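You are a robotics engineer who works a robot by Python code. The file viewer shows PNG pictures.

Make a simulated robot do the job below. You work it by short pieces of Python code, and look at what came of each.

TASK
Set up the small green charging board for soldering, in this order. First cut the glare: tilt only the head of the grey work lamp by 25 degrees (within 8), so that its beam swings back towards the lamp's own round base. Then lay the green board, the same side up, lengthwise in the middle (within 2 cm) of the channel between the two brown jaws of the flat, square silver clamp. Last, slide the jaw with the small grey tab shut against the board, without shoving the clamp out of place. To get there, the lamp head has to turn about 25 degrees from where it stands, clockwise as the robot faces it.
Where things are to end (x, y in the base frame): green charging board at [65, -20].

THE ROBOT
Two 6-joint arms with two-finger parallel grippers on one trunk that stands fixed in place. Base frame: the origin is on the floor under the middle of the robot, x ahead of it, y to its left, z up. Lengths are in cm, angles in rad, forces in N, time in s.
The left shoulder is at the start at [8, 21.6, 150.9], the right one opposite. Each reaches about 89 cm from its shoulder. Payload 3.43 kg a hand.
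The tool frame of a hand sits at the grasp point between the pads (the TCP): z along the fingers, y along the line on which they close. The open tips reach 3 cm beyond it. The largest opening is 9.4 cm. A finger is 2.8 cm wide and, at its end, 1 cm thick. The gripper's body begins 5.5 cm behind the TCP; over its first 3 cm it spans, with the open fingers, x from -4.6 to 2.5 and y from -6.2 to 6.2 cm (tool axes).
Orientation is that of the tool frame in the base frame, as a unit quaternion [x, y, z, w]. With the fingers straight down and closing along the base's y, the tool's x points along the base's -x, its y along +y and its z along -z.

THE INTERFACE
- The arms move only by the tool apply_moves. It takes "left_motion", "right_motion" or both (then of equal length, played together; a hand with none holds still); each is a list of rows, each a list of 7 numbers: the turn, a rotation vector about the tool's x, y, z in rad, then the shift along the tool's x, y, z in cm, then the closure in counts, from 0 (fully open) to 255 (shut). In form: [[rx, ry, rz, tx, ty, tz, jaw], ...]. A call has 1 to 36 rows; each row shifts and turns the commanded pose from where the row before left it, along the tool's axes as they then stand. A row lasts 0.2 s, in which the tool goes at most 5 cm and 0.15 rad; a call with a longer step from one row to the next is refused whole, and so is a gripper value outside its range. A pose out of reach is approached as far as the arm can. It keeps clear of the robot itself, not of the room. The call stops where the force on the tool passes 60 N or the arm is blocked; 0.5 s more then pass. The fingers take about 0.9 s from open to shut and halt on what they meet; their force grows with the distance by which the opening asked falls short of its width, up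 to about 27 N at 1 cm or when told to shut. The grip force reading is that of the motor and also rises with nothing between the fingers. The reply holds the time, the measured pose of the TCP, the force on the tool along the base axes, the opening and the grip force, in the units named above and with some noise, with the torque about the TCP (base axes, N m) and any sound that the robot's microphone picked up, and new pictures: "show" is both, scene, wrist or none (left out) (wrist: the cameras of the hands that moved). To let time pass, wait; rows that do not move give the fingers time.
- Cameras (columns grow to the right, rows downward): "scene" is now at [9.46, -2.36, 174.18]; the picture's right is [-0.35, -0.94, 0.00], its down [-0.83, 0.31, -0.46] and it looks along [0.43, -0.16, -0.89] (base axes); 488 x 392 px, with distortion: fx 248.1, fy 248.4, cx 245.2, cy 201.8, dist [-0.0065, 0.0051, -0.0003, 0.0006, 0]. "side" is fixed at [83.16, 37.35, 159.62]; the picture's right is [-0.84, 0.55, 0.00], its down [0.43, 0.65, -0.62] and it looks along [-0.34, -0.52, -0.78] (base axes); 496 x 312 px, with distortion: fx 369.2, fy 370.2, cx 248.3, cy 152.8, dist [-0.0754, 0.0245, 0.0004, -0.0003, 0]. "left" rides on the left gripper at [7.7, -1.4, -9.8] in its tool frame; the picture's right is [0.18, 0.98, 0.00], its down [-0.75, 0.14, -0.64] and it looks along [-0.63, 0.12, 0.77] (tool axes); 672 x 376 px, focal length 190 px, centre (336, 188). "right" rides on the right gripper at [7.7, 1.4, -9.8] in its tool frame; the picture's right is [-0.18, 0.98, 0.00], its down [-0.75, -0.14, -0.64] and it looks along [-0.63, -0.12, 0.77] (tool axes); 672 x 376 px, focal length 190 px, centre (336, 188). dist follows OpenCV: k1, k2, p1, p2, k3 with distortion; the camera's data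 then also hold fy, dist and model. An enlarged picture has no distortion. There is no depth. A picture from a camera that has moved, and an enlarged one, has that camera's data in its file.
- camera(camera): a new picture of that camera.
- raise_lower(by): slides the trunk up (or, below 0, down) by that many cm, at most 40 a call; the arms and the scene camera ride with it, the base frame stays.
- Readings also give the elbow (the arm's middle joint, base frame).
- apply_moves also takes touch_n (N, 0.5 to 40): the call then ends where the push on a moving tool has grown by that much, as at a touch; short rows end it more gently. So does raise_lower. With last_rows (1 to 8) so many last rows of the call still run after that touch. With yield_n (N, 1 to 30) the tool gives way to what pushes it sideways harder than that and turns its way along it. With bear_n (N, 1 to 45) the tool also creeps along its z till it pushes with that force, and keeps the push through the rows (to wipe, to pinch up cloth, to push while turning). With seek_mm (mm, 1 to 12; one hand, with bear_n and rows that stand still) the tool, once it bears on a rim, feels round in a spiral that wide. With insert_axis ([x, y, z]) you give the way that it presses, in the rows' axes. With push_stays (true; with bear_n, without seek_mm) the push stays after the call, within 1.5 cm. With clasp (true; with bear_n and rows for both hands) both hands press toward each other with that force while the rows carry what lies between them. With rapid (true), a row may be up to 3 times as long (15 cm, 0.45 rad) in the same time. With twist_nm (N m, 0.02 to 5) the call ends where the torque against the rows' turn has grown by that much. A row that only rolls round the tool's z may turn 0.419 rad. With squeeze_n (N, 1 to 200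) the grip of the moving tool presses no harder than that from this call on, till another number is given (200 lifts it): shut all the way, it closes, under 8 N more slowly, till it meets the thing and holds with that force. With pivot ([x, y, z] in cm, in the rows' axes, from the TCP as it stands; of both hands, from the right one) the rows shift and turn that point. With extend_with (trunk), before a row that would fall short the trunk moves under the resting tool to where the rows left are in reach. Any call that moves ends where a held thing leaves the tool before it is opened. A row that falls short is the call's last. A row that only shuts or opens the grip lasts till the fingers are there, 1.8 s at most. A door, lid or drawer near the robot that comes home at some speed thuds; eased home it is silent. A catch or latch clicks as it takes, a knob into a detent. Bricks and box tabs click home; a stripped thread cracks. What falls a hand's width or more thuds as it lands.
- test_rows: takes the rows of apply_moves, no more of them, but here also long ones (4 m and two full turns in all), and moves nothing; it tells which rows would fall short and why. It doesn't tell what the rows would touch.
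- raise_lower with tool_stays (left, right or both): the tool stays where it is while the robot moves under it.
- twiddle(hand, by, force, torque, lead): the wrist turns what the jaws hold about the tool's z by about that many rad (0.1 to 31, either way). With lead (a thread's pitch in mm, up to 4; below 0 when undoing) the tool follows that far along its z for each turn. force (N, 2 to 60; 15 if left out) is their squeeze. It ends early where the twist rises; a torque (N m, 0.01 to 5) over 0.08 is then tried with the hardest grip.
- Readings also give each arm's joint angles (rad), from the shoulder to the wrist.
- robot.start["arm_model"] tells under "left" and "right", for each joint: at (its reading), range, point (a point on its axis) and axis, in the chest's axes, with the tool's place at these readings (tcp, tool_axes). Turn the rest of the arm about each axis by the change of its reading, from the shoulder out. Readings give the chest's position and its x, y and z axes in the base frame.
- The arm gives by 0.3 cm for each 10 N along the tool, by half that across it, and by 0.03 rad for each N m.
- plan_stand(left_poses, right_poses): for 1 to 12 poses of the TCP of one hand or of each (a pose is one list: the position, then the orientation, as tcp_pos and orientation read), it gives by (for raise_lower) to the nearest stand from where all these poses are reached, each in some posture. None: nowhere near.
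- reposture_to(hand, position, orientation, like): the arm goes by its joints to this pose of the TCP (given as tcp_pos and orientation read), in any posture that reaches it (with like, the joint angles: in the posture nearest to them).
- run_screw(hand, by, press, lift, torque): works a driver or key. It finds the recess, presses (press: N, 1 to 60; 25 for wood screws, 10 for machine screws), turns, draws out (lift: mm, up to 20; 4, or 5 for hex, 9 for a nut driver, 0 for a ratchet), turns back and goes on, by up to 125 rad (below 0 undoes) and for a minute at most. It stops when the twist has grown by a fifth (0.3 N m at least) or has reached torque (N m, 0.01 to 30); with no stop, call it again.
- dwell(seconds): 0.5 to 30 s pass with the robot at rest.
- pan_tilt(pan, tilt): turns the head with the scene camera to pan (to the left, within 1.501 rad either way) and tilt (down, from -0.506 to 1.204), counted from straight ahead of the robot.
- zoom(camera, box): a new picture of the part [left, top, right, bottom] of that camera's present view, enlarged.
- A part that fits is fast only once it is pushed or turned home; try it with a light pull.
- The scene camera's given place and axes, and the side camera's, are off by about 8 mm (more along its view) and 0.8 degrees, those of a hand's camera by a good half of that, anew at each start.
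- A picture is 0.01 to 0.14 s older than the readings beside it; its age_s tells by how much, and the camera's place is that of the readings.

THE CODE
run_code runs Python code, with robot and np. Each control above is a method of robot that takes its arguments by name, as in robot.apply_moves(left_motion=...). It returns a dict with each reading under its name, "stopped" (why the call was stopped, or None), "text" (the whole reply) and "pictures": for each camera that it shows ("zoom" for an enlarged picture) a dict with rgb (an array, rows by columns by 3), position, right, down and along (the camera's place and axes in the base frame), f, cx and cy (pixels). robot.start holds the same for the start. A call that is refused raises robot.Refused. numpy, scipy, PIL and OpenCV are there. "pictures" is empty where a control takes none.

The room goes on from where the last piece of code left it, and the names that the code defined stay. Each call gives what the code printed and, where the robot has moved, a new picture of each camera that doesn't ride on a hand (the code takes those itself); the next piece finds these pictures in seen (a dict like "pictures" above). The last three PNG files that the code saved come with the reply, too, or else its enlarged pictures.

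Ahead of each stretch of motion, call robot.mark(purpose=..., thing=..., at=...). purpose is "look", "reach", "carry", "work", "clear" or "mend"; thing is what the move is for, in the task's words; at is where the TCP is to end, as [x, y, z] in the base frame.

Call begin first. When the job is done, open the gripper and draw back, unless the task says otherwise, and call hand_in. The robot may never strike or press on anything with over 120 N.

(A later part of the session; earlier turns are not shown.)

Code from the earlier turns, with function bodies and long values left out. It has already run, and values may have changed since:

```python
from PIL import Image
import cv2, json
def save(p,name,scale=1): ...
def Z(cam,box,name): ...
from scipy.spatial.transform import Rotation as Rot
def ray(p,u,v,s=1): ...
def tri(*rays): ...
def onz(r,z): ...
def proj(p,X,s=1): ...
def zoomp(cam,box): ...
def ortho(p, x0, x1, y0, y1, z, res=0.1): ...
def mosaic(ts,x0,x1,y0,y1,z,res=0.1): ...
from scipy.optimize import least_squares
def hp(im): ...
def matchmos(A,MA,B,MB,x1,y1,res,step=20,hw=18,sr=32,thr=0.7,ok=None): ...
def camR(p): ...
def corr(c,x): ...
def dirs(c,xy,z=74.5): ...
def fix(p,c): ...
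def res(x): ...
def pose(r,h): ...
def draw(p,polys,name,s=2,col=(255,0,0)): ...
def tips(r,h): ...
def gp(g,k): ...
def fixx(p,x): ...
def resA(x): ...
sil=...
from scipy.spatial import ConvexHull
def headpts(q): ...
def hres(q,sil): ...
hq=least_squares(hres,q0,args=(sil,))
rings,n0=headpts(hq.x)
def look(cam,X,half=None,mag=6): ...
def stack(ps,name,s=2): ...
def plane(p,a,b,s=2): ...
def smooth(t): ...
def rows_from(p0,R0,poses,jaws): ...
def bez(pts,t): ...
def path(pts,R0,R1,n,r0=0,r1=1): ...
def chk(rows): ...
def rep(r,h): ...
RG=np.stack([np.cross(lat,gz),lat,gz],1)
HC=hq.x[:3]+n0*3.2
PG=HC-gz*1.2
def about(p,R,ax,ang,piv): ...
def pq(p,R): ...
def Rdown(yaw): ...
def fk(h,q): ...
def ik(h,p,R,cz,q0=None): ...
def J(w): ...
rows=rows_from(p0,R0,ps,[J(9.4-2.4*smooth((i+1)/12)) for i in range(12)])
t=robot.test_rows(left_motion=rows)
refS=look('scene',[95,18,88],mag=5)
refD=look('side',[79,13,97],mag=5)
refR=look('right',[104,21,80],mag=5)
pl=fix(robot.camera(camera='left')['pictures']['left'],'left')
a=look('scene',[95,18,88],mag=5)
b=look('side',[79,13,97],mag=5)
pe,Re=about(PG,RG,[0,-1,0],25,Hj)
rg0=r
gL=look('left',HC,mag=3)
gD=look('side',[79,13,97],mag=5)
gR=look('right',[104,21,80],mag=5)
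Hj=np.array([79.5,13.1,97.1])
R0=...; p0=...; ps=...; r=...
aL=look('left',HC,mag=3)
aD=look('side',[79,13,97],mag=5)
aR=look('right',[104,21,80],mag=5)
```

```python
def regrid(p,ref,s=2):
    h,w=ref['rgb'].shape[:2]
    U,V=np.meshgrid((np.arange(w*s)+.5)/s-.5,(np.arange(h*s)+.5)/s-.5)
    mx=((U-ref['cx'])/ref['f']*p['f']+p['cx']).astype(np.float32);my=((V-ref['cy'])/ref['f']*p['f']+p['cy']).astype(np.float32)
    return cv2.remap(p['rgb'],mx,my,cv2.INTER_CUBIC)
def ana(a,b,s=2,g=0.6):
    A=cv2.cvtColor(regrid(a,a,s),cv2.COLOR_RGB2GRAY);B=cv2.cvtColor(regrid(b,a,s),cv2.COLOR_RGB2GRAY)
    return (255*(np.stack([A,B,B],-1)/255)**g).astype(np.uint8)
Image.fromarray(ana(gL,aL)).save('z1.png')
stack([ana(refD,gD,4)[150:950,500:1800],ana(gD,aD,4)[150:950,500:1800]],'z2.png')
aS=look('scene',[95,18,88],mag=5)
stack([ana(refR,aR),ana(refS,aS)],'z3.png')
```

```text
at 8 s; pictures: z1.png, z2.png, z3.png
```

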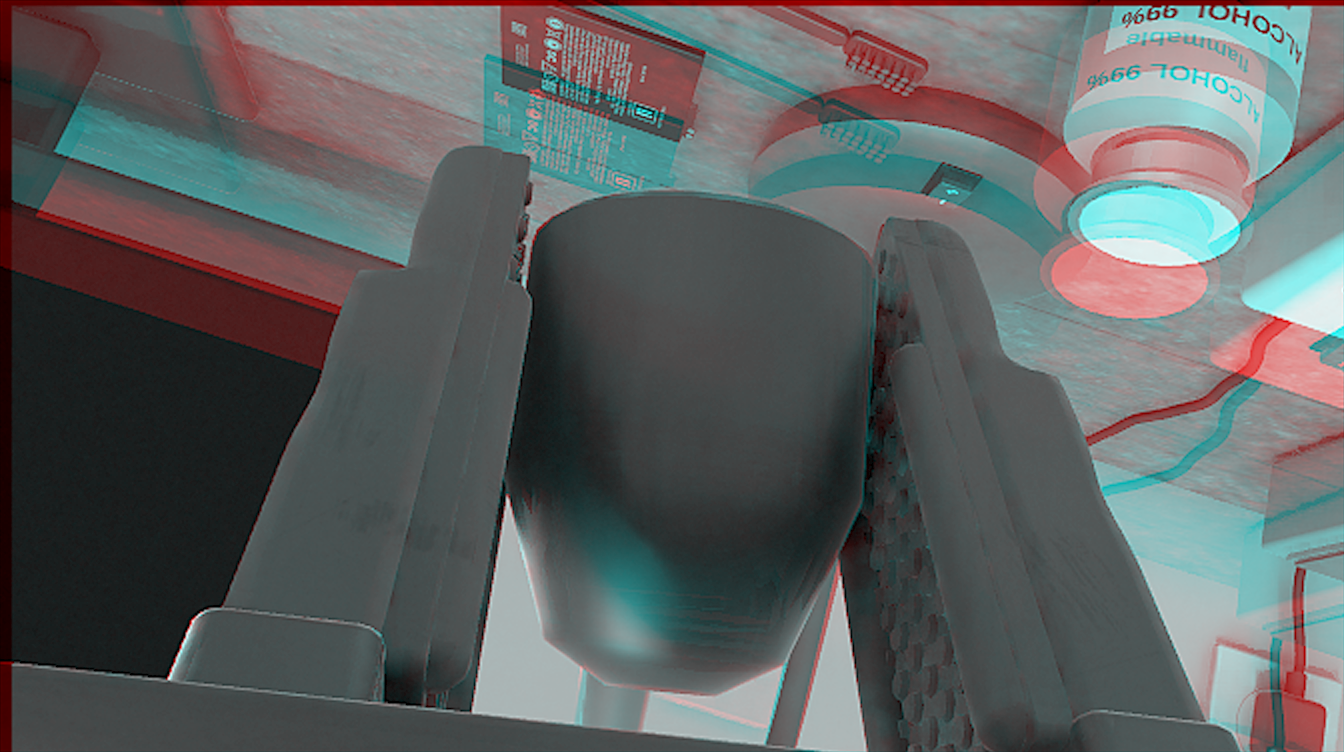

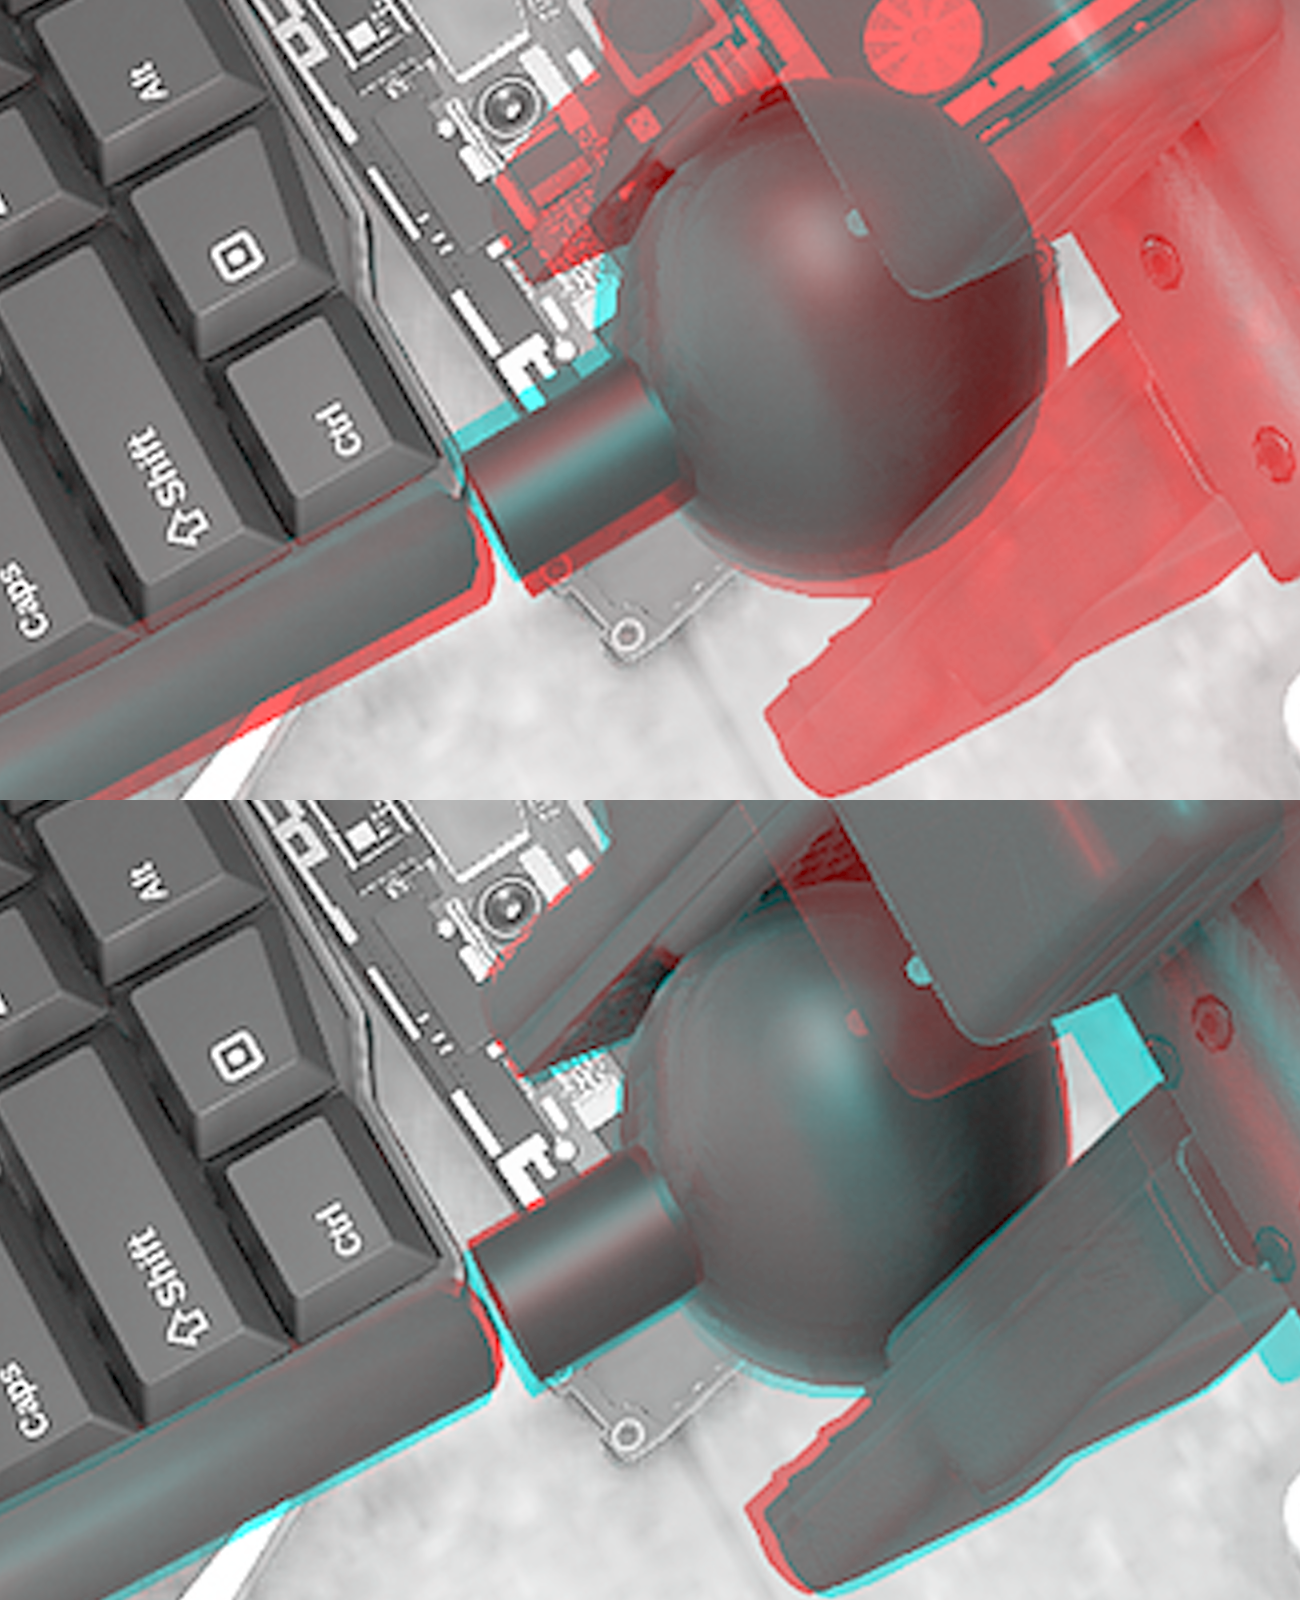

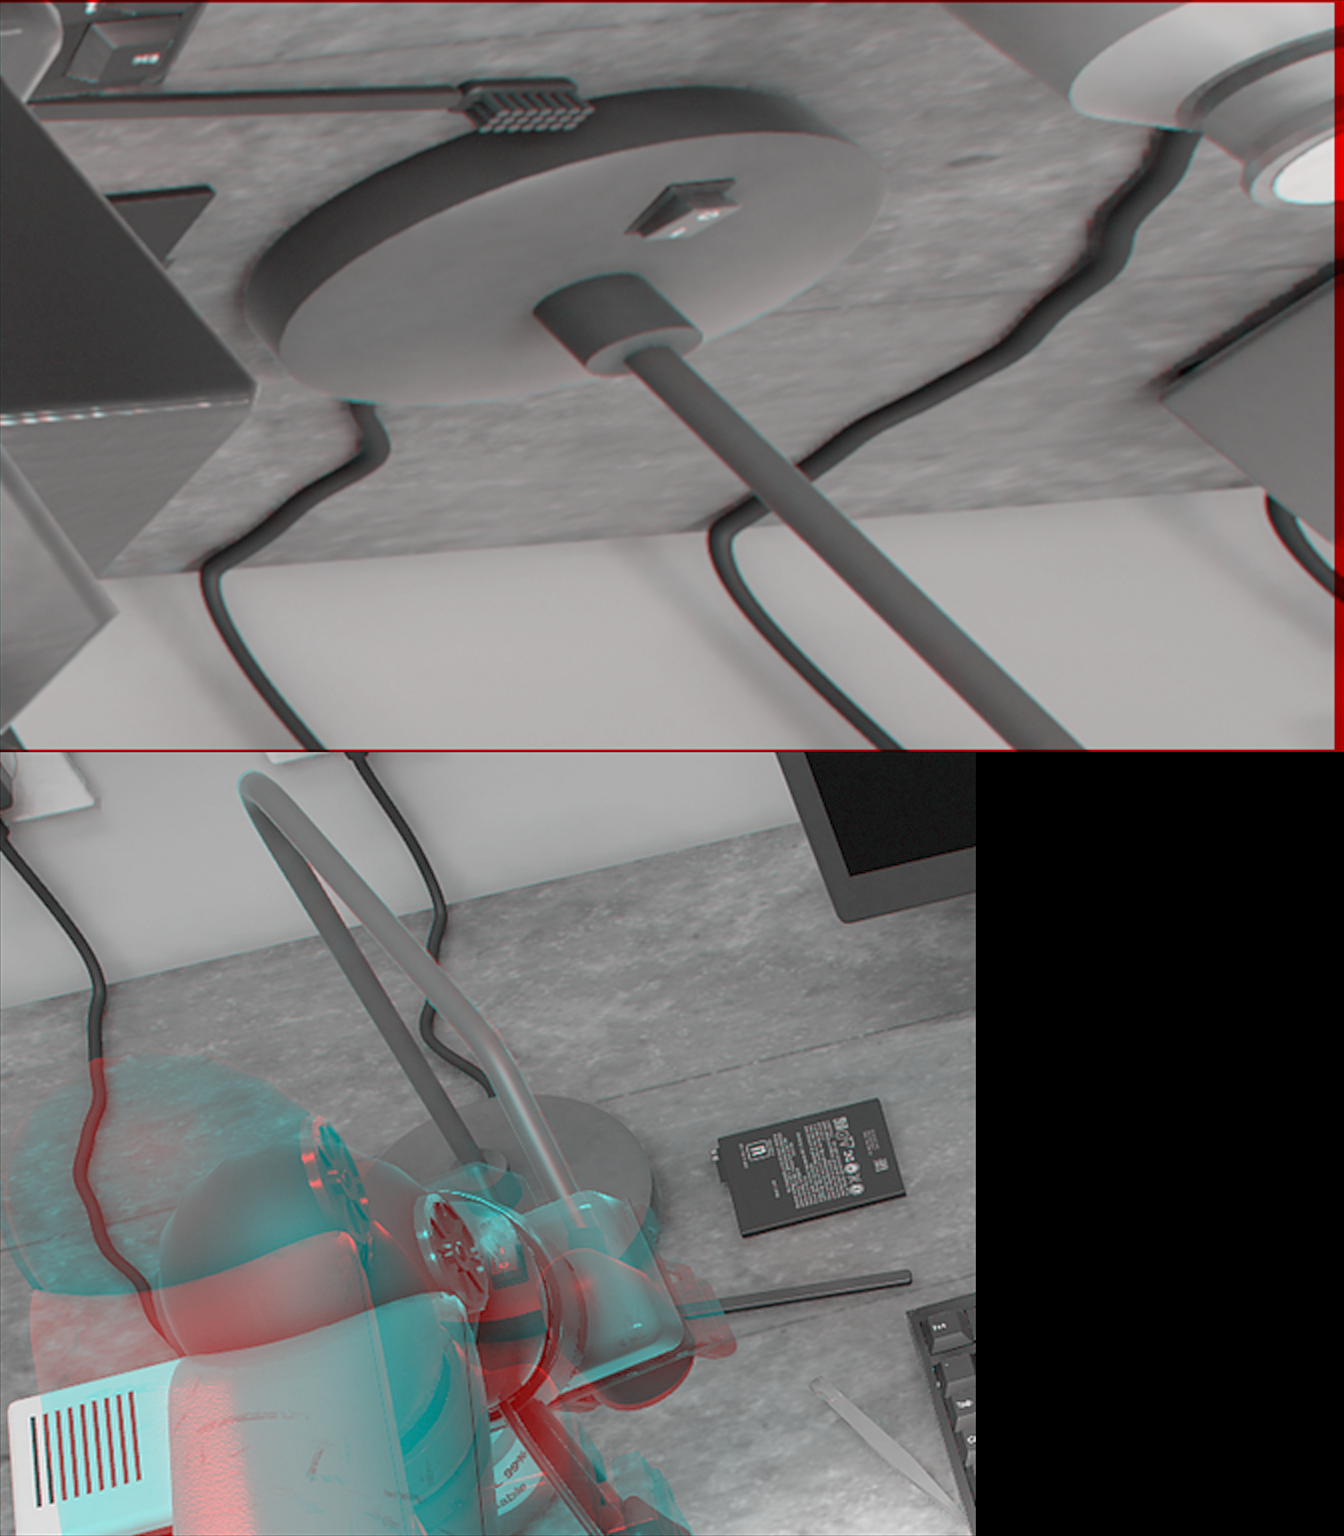

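```python
p0,R0=pose(r,'left')
done=np.degrees(Rot.from_matrix(R0@pose(rg0,'left')[1].T).as_rotvec());print(done)
Hj=np.array([79.4,13.15,97.05])
rest=25.3+done[1]
ps=[about(p0,R0,[0,-1,0],rest*(0.5*smooth(t)+0.5*t),Hj) for t in np.arange(1,11)/10]
r=robot.apply_moves(left_motion=rows_from(p0,R0,ps,255),twist_nm=0.5);rep(r,'left')
print(np.degrees(Rot.from_matrix(pose(r,'left')[1]@pose(rg0,'left')[1].T).as_rotvec()))
aL=look('left',HC,mag=3);aD=look('side',[79,13,97],mag=5);aR=look('right',[104,21,80],mag=5);aS=look('scene',[95,18,88],mag=5)
Image.fromarray(ana(gL,aL)).save('z1.png')
stack([ana(refD,aD),aD],'z2.png')
stack([ana(refR,aR),ana(refS,aS)],'z3.png')
```

```text
[ 0.257 -5.032 -0.064]
t 10.3 stop None tcp_pos=[75.15, 13.06, 95.55] orientation=[-0.004, 0.882, -0.091, 0.462] contact_force=[-9.3, -2.3, 11.5] moment=[0.03, 0.17, 0.07] opening=4.16 grasp_force=12.4 joint angles=[-0.105, 0.452, 0.0, 1.14, 0.122, -0.62, 0.054] [-0.34, -0.14, 140.92]
[  0.068 -25.278  -0.118]
at 10 s; pictures: scene, side, z1.png, z2.png, z3.png
```

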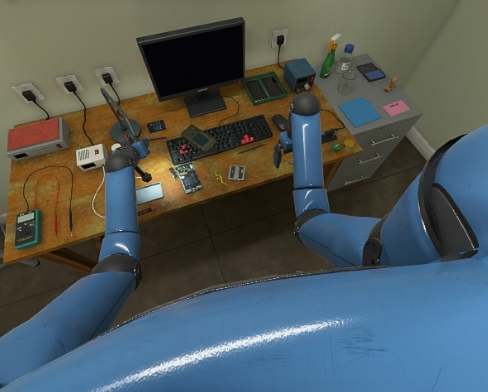

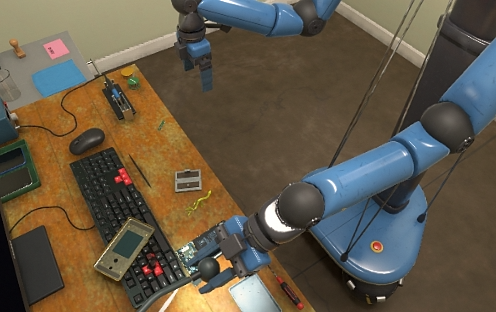

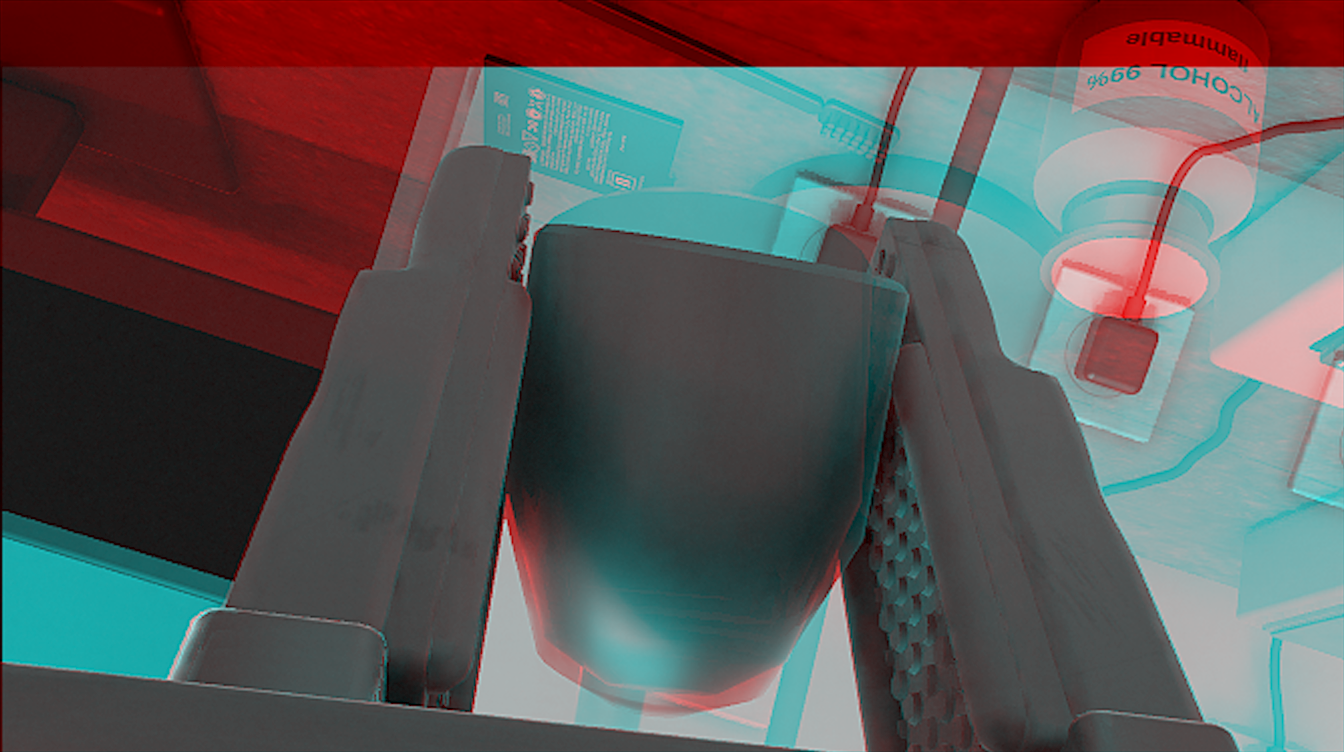

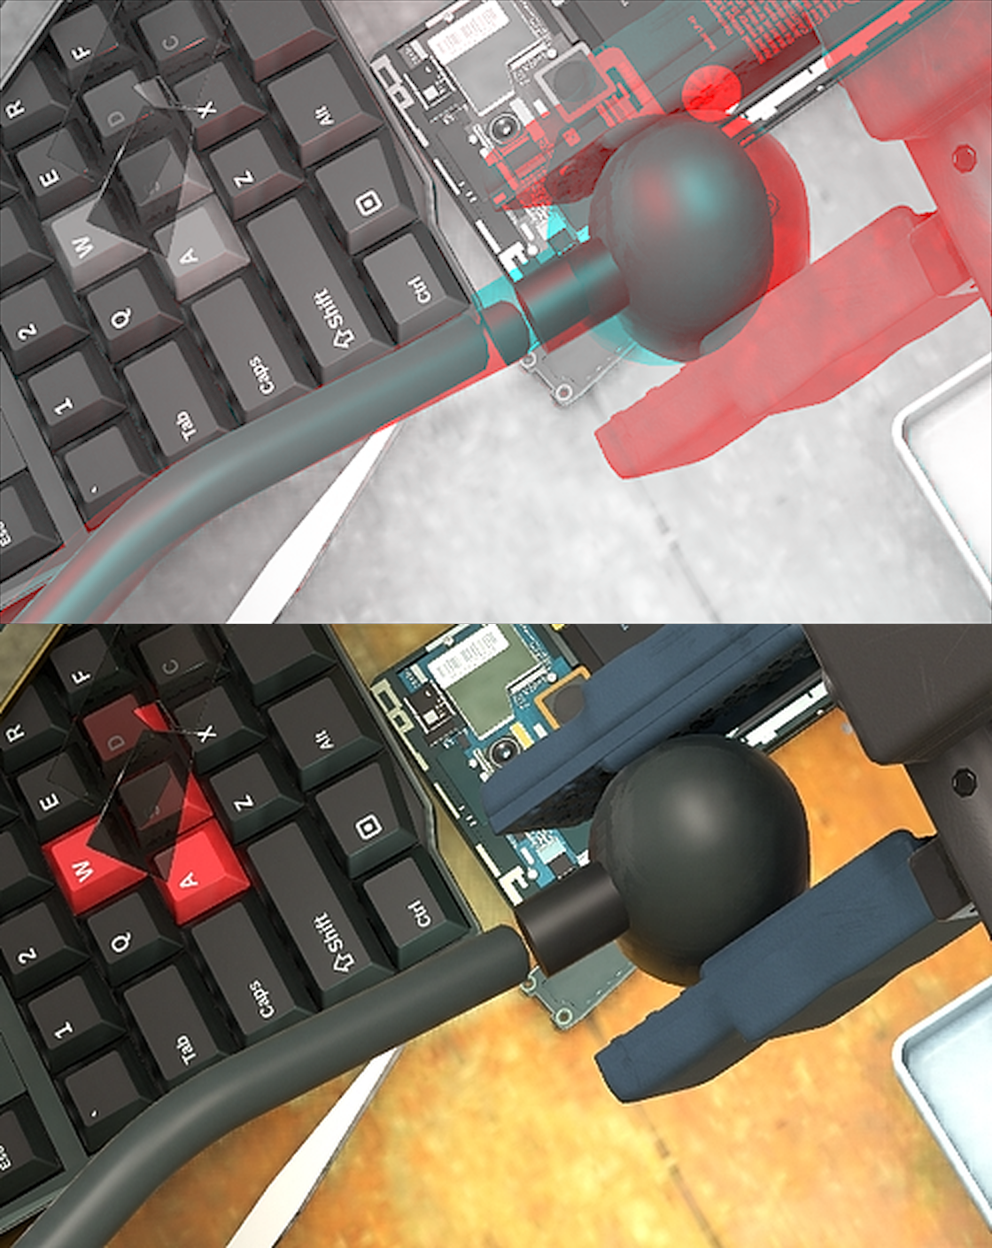

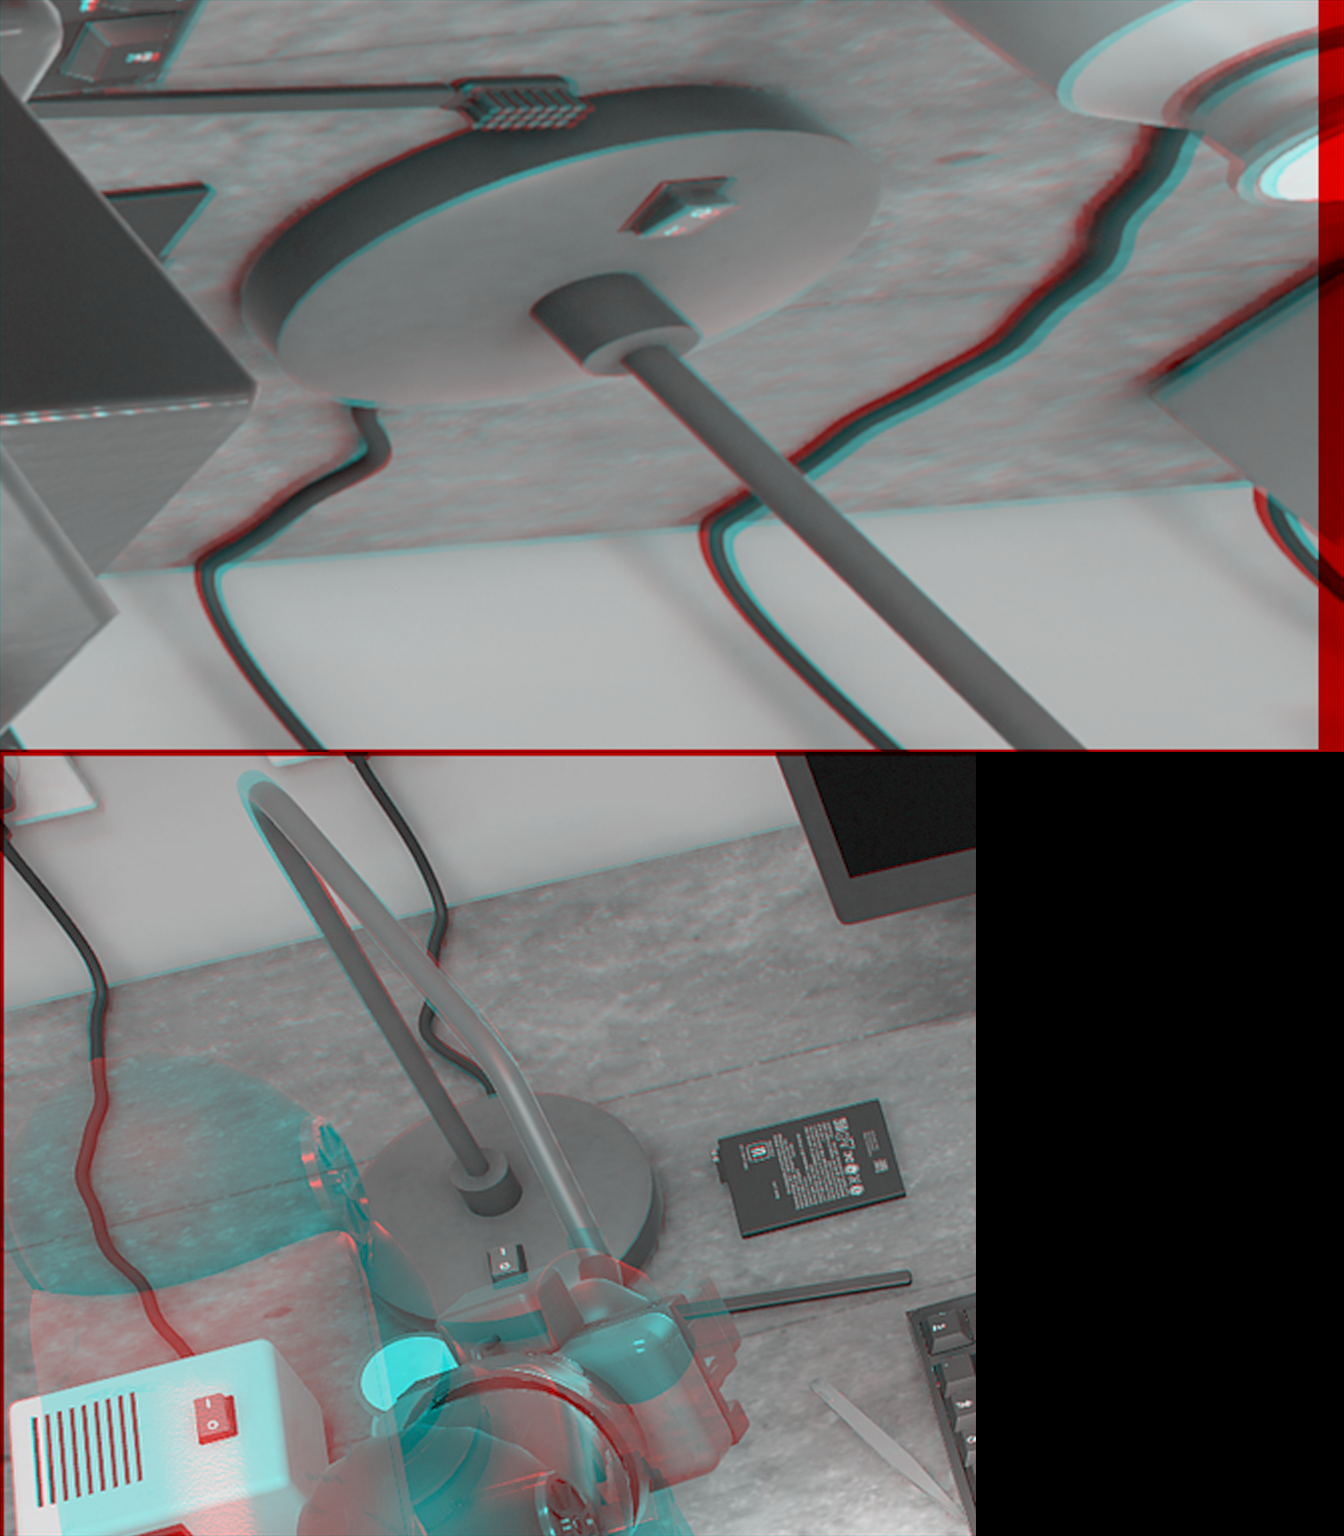

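```python
def bright(p,s=2,g=0.6): return (255*(regrid(p,p,s)/255)**g).astype(np.uint8)
stack([bright(aL)],'z1.png')
aD2=look('side',[78,13,96.5],mag=8);stack([bright(aD2)],'z2.png')
pr=robot.camera(camera='right')['pictures']['right'];pl=robot.camera(camera='left')['pictures']['left'];stack([pr,pl],'z3.png')
print(r['text'])
```

```text
t: 10.3
left_tcp_pos: [75.15, 13.06, 95.55]
left_orientation: [-0.004, 0.882, -0.091, 0.462]
left_contact_force: [-9.3, -2.3, 11.5]
left_moment: [0.03, 0.17, 0.07]
left_opening: 4.16
left_grasp_force: 12.4
left_joint angles: [-0.105, 0.452, 0.0, 1.14, 0.122, -0.62, 0.054]
left_elbow: [26.78, 19.62, 109.61]
right_tcp_pos: [51.57, -35.41, 97.31]
right_orientation: [0.0, 1.0, 0.0, 0.001]
right_contact_force: [0.0, 0.6, -0.9]
right_moment: [-0.01, -0.03, 0.0]
right_opening: 9.4
right_grasp_force: 0.0
right_joint angles: [0.304, 0.337, 0.0, 1.66, 0.0, -1.997, -0.304]
right_elbow: [22.79, -26.34, 107.66]
left joints allow a turn about the tool's z of: [2.967, -2.967]
trunk travel left (down, up): [-74.0, 10.0]
chest position: [-0.34, -0.14, 140.92]
chest axes: [[1.0, 0.0, 0.0027], [0.0, 1.0, 0.0007], [-0.0027, -0.0007, 1.0]]
head pan, tilt: [-0.353, 1.093]
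at 10 s; pictures: z1.png, z2.png, z3.png
```

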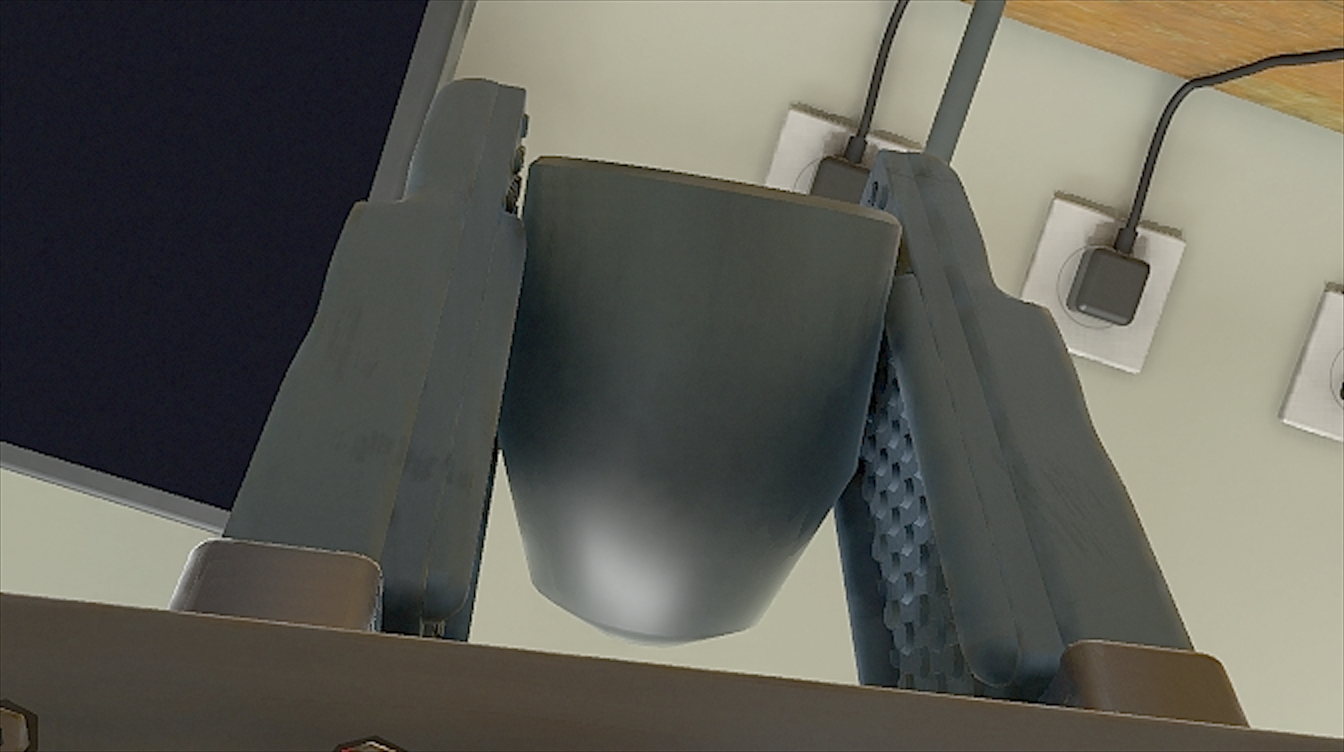

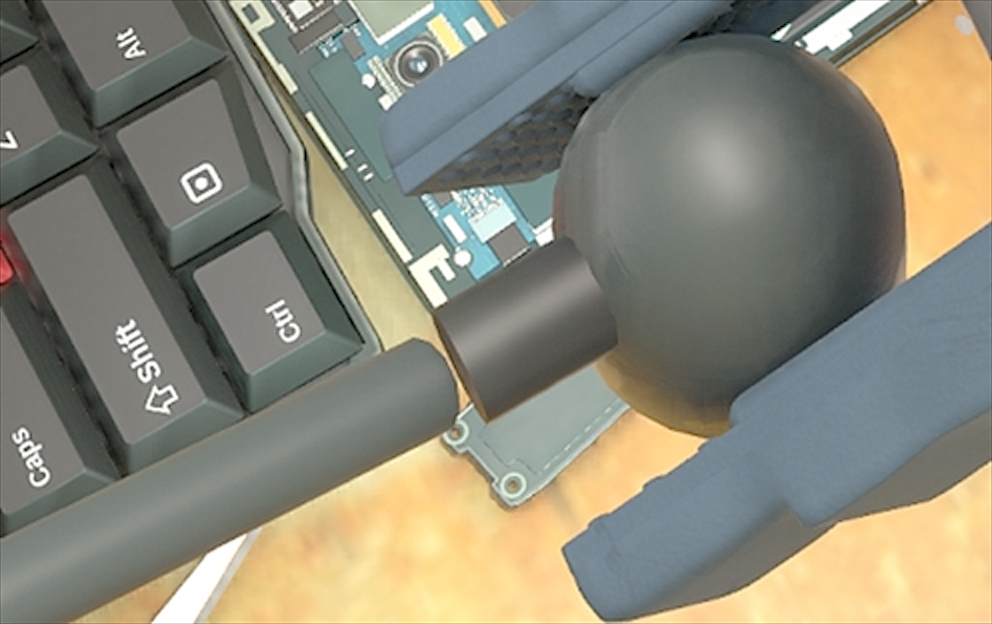

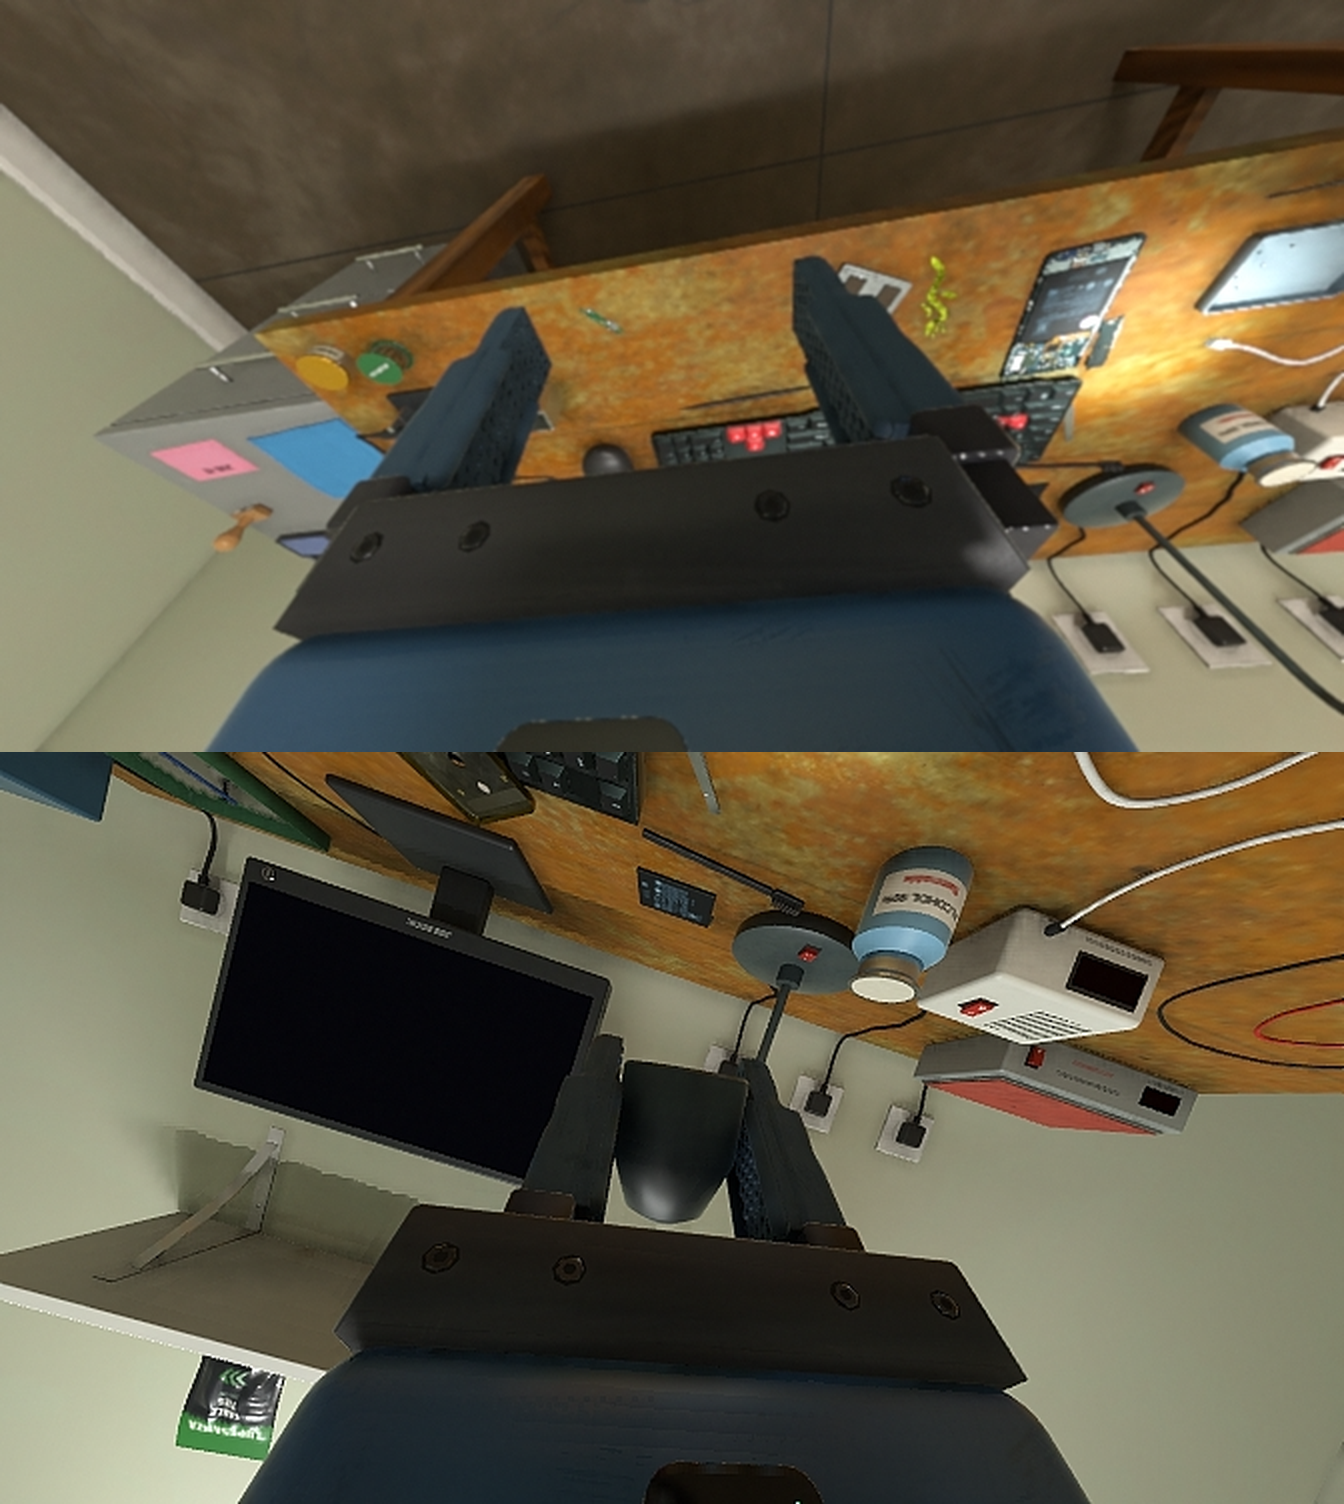

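```python
sil_g=[(gL,[(533,240),(545,222),(580,200),(630,189),(680,187),(740,194),(800,212),(850,240),(872,262),(870,330),(866,410),(860,503),(825,585),(783,661),(712,693),(615,684),(548,640),(526,565),(507,493)]),
 (gD,[(557,245),(565,200),(600,342),(635,367),(675,373),(783,245),(779,205)])]
sil_n=[(aL,[(530,166),(540,156),(600,162),(700,176),(800,194),(880,211),(900,225),(888,310),(872,395),(856,472),(805,550),(755,626),(700,641),(660,645),(600,629),(535,586),(517,520),(500,445)]),
 (aD2,[(720,33),(780,42),(840,72),(885,125),(903,190),(906,255),(553,220),(562,160),(600,372),(640,415),(700,436)])]
def hmodel(ps,sh):
    T=ps[:3];n=np.array([ps[3],ps[4],-1.]);n/=np.linalg.norm(n)   # T: centre of the rim
    e1=np.cross(n,[0,1,0]);e1/=np.linalg.norm(e1);e2=np.cross(n,e1);a=np.linspace(0,2*np.pi,65)
    prof=[(0,sh[0]-.1),(.1,sh[0]),(sh[1],sh[2]),(sh[3],sh[4]),(sh[5],sh[6])]
    return [T-n*h+r*(np.outer(np.cos(a),e1)+np.outer(np.sin(a),e2)) for h,r in prof],n
def sres(ps,sh,sil):
    P=np.vstack(hmodel(ps,sh)[0]);r=[]
    for p,pts in sil:
        Hh=ConvexHull(proj(p,P,2));d=(np.array(pts)@Hh.equations[:,:2].T+Hh.equations[:,2]).max(1)
        r.append(d*((ps[:3]-p['position'])@p['along'])/p['f']/2)
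    return np.concatenate(r)
ps0=np.r_[hq.x[:3]+n0*4.57,hq.x[3:5]];sh0=np.array([2,2.4,2,4.2,1.4,4.8,.6])
f=lambda x:np.r_[sres(x[:5],x[15:],sil),sres(x[5:10],x[15:],sil_g),sres(x[10:15],x[15:],sil_n),.02*(x[15:]-sh0)]
o=least_squares(f,np.r_[ps0,ps0,ps0,sh0],loss='soft_l1',f_scale=.04);print(o.x[15:],np.abs(o.fun).max(),o.fun.std())
SH=o.x[15:]
def ang(ps): n=hmodel(ps,SH)[1];return 'rim',ps[:3],'pitch %.1f side %.1f'%(np.degrees(np.arctan2(n[0],-n[2])),np.degrees(np.arcsin(n[1])))
for i in range(3): print(ang(o.x[5*i:5*i+5]))
PS0=o.x[:5].copy();PSn=o.x[10:15].copy()
stack([draw(aL,hmodel(PSn,SH)[0],None),draw(aD2,hmodel(PSn,SH)[0],None)],'z1.png')
s1=look('scene',[100,20,98],mag=12);s2_=look('scene',[104,21,80],mag=12)
stack([bright(s1),bright(s2_)],'z2.png')
l1=look('left',[104,21,80],mag=6);stack([bright(l1)],'z3.png')
```

```text
[2.003 2.654 1.981 4.434 1.337 4.856 0.568] 0.09552872757165519 0.0317810712739119
('rim', array([75.808, 12.625, 94.432]), 'pitch -3.5 side -10.8')
('rim', array([75.745, 12.791, 94.393]), 'pitch -3.1 side -10.7')
('rim', array([75.163, 12.665, 93.655]), 'pitch -2.4 side -8.1')
at 10 s; pictures: z1.png, z2.png, z3.png
```

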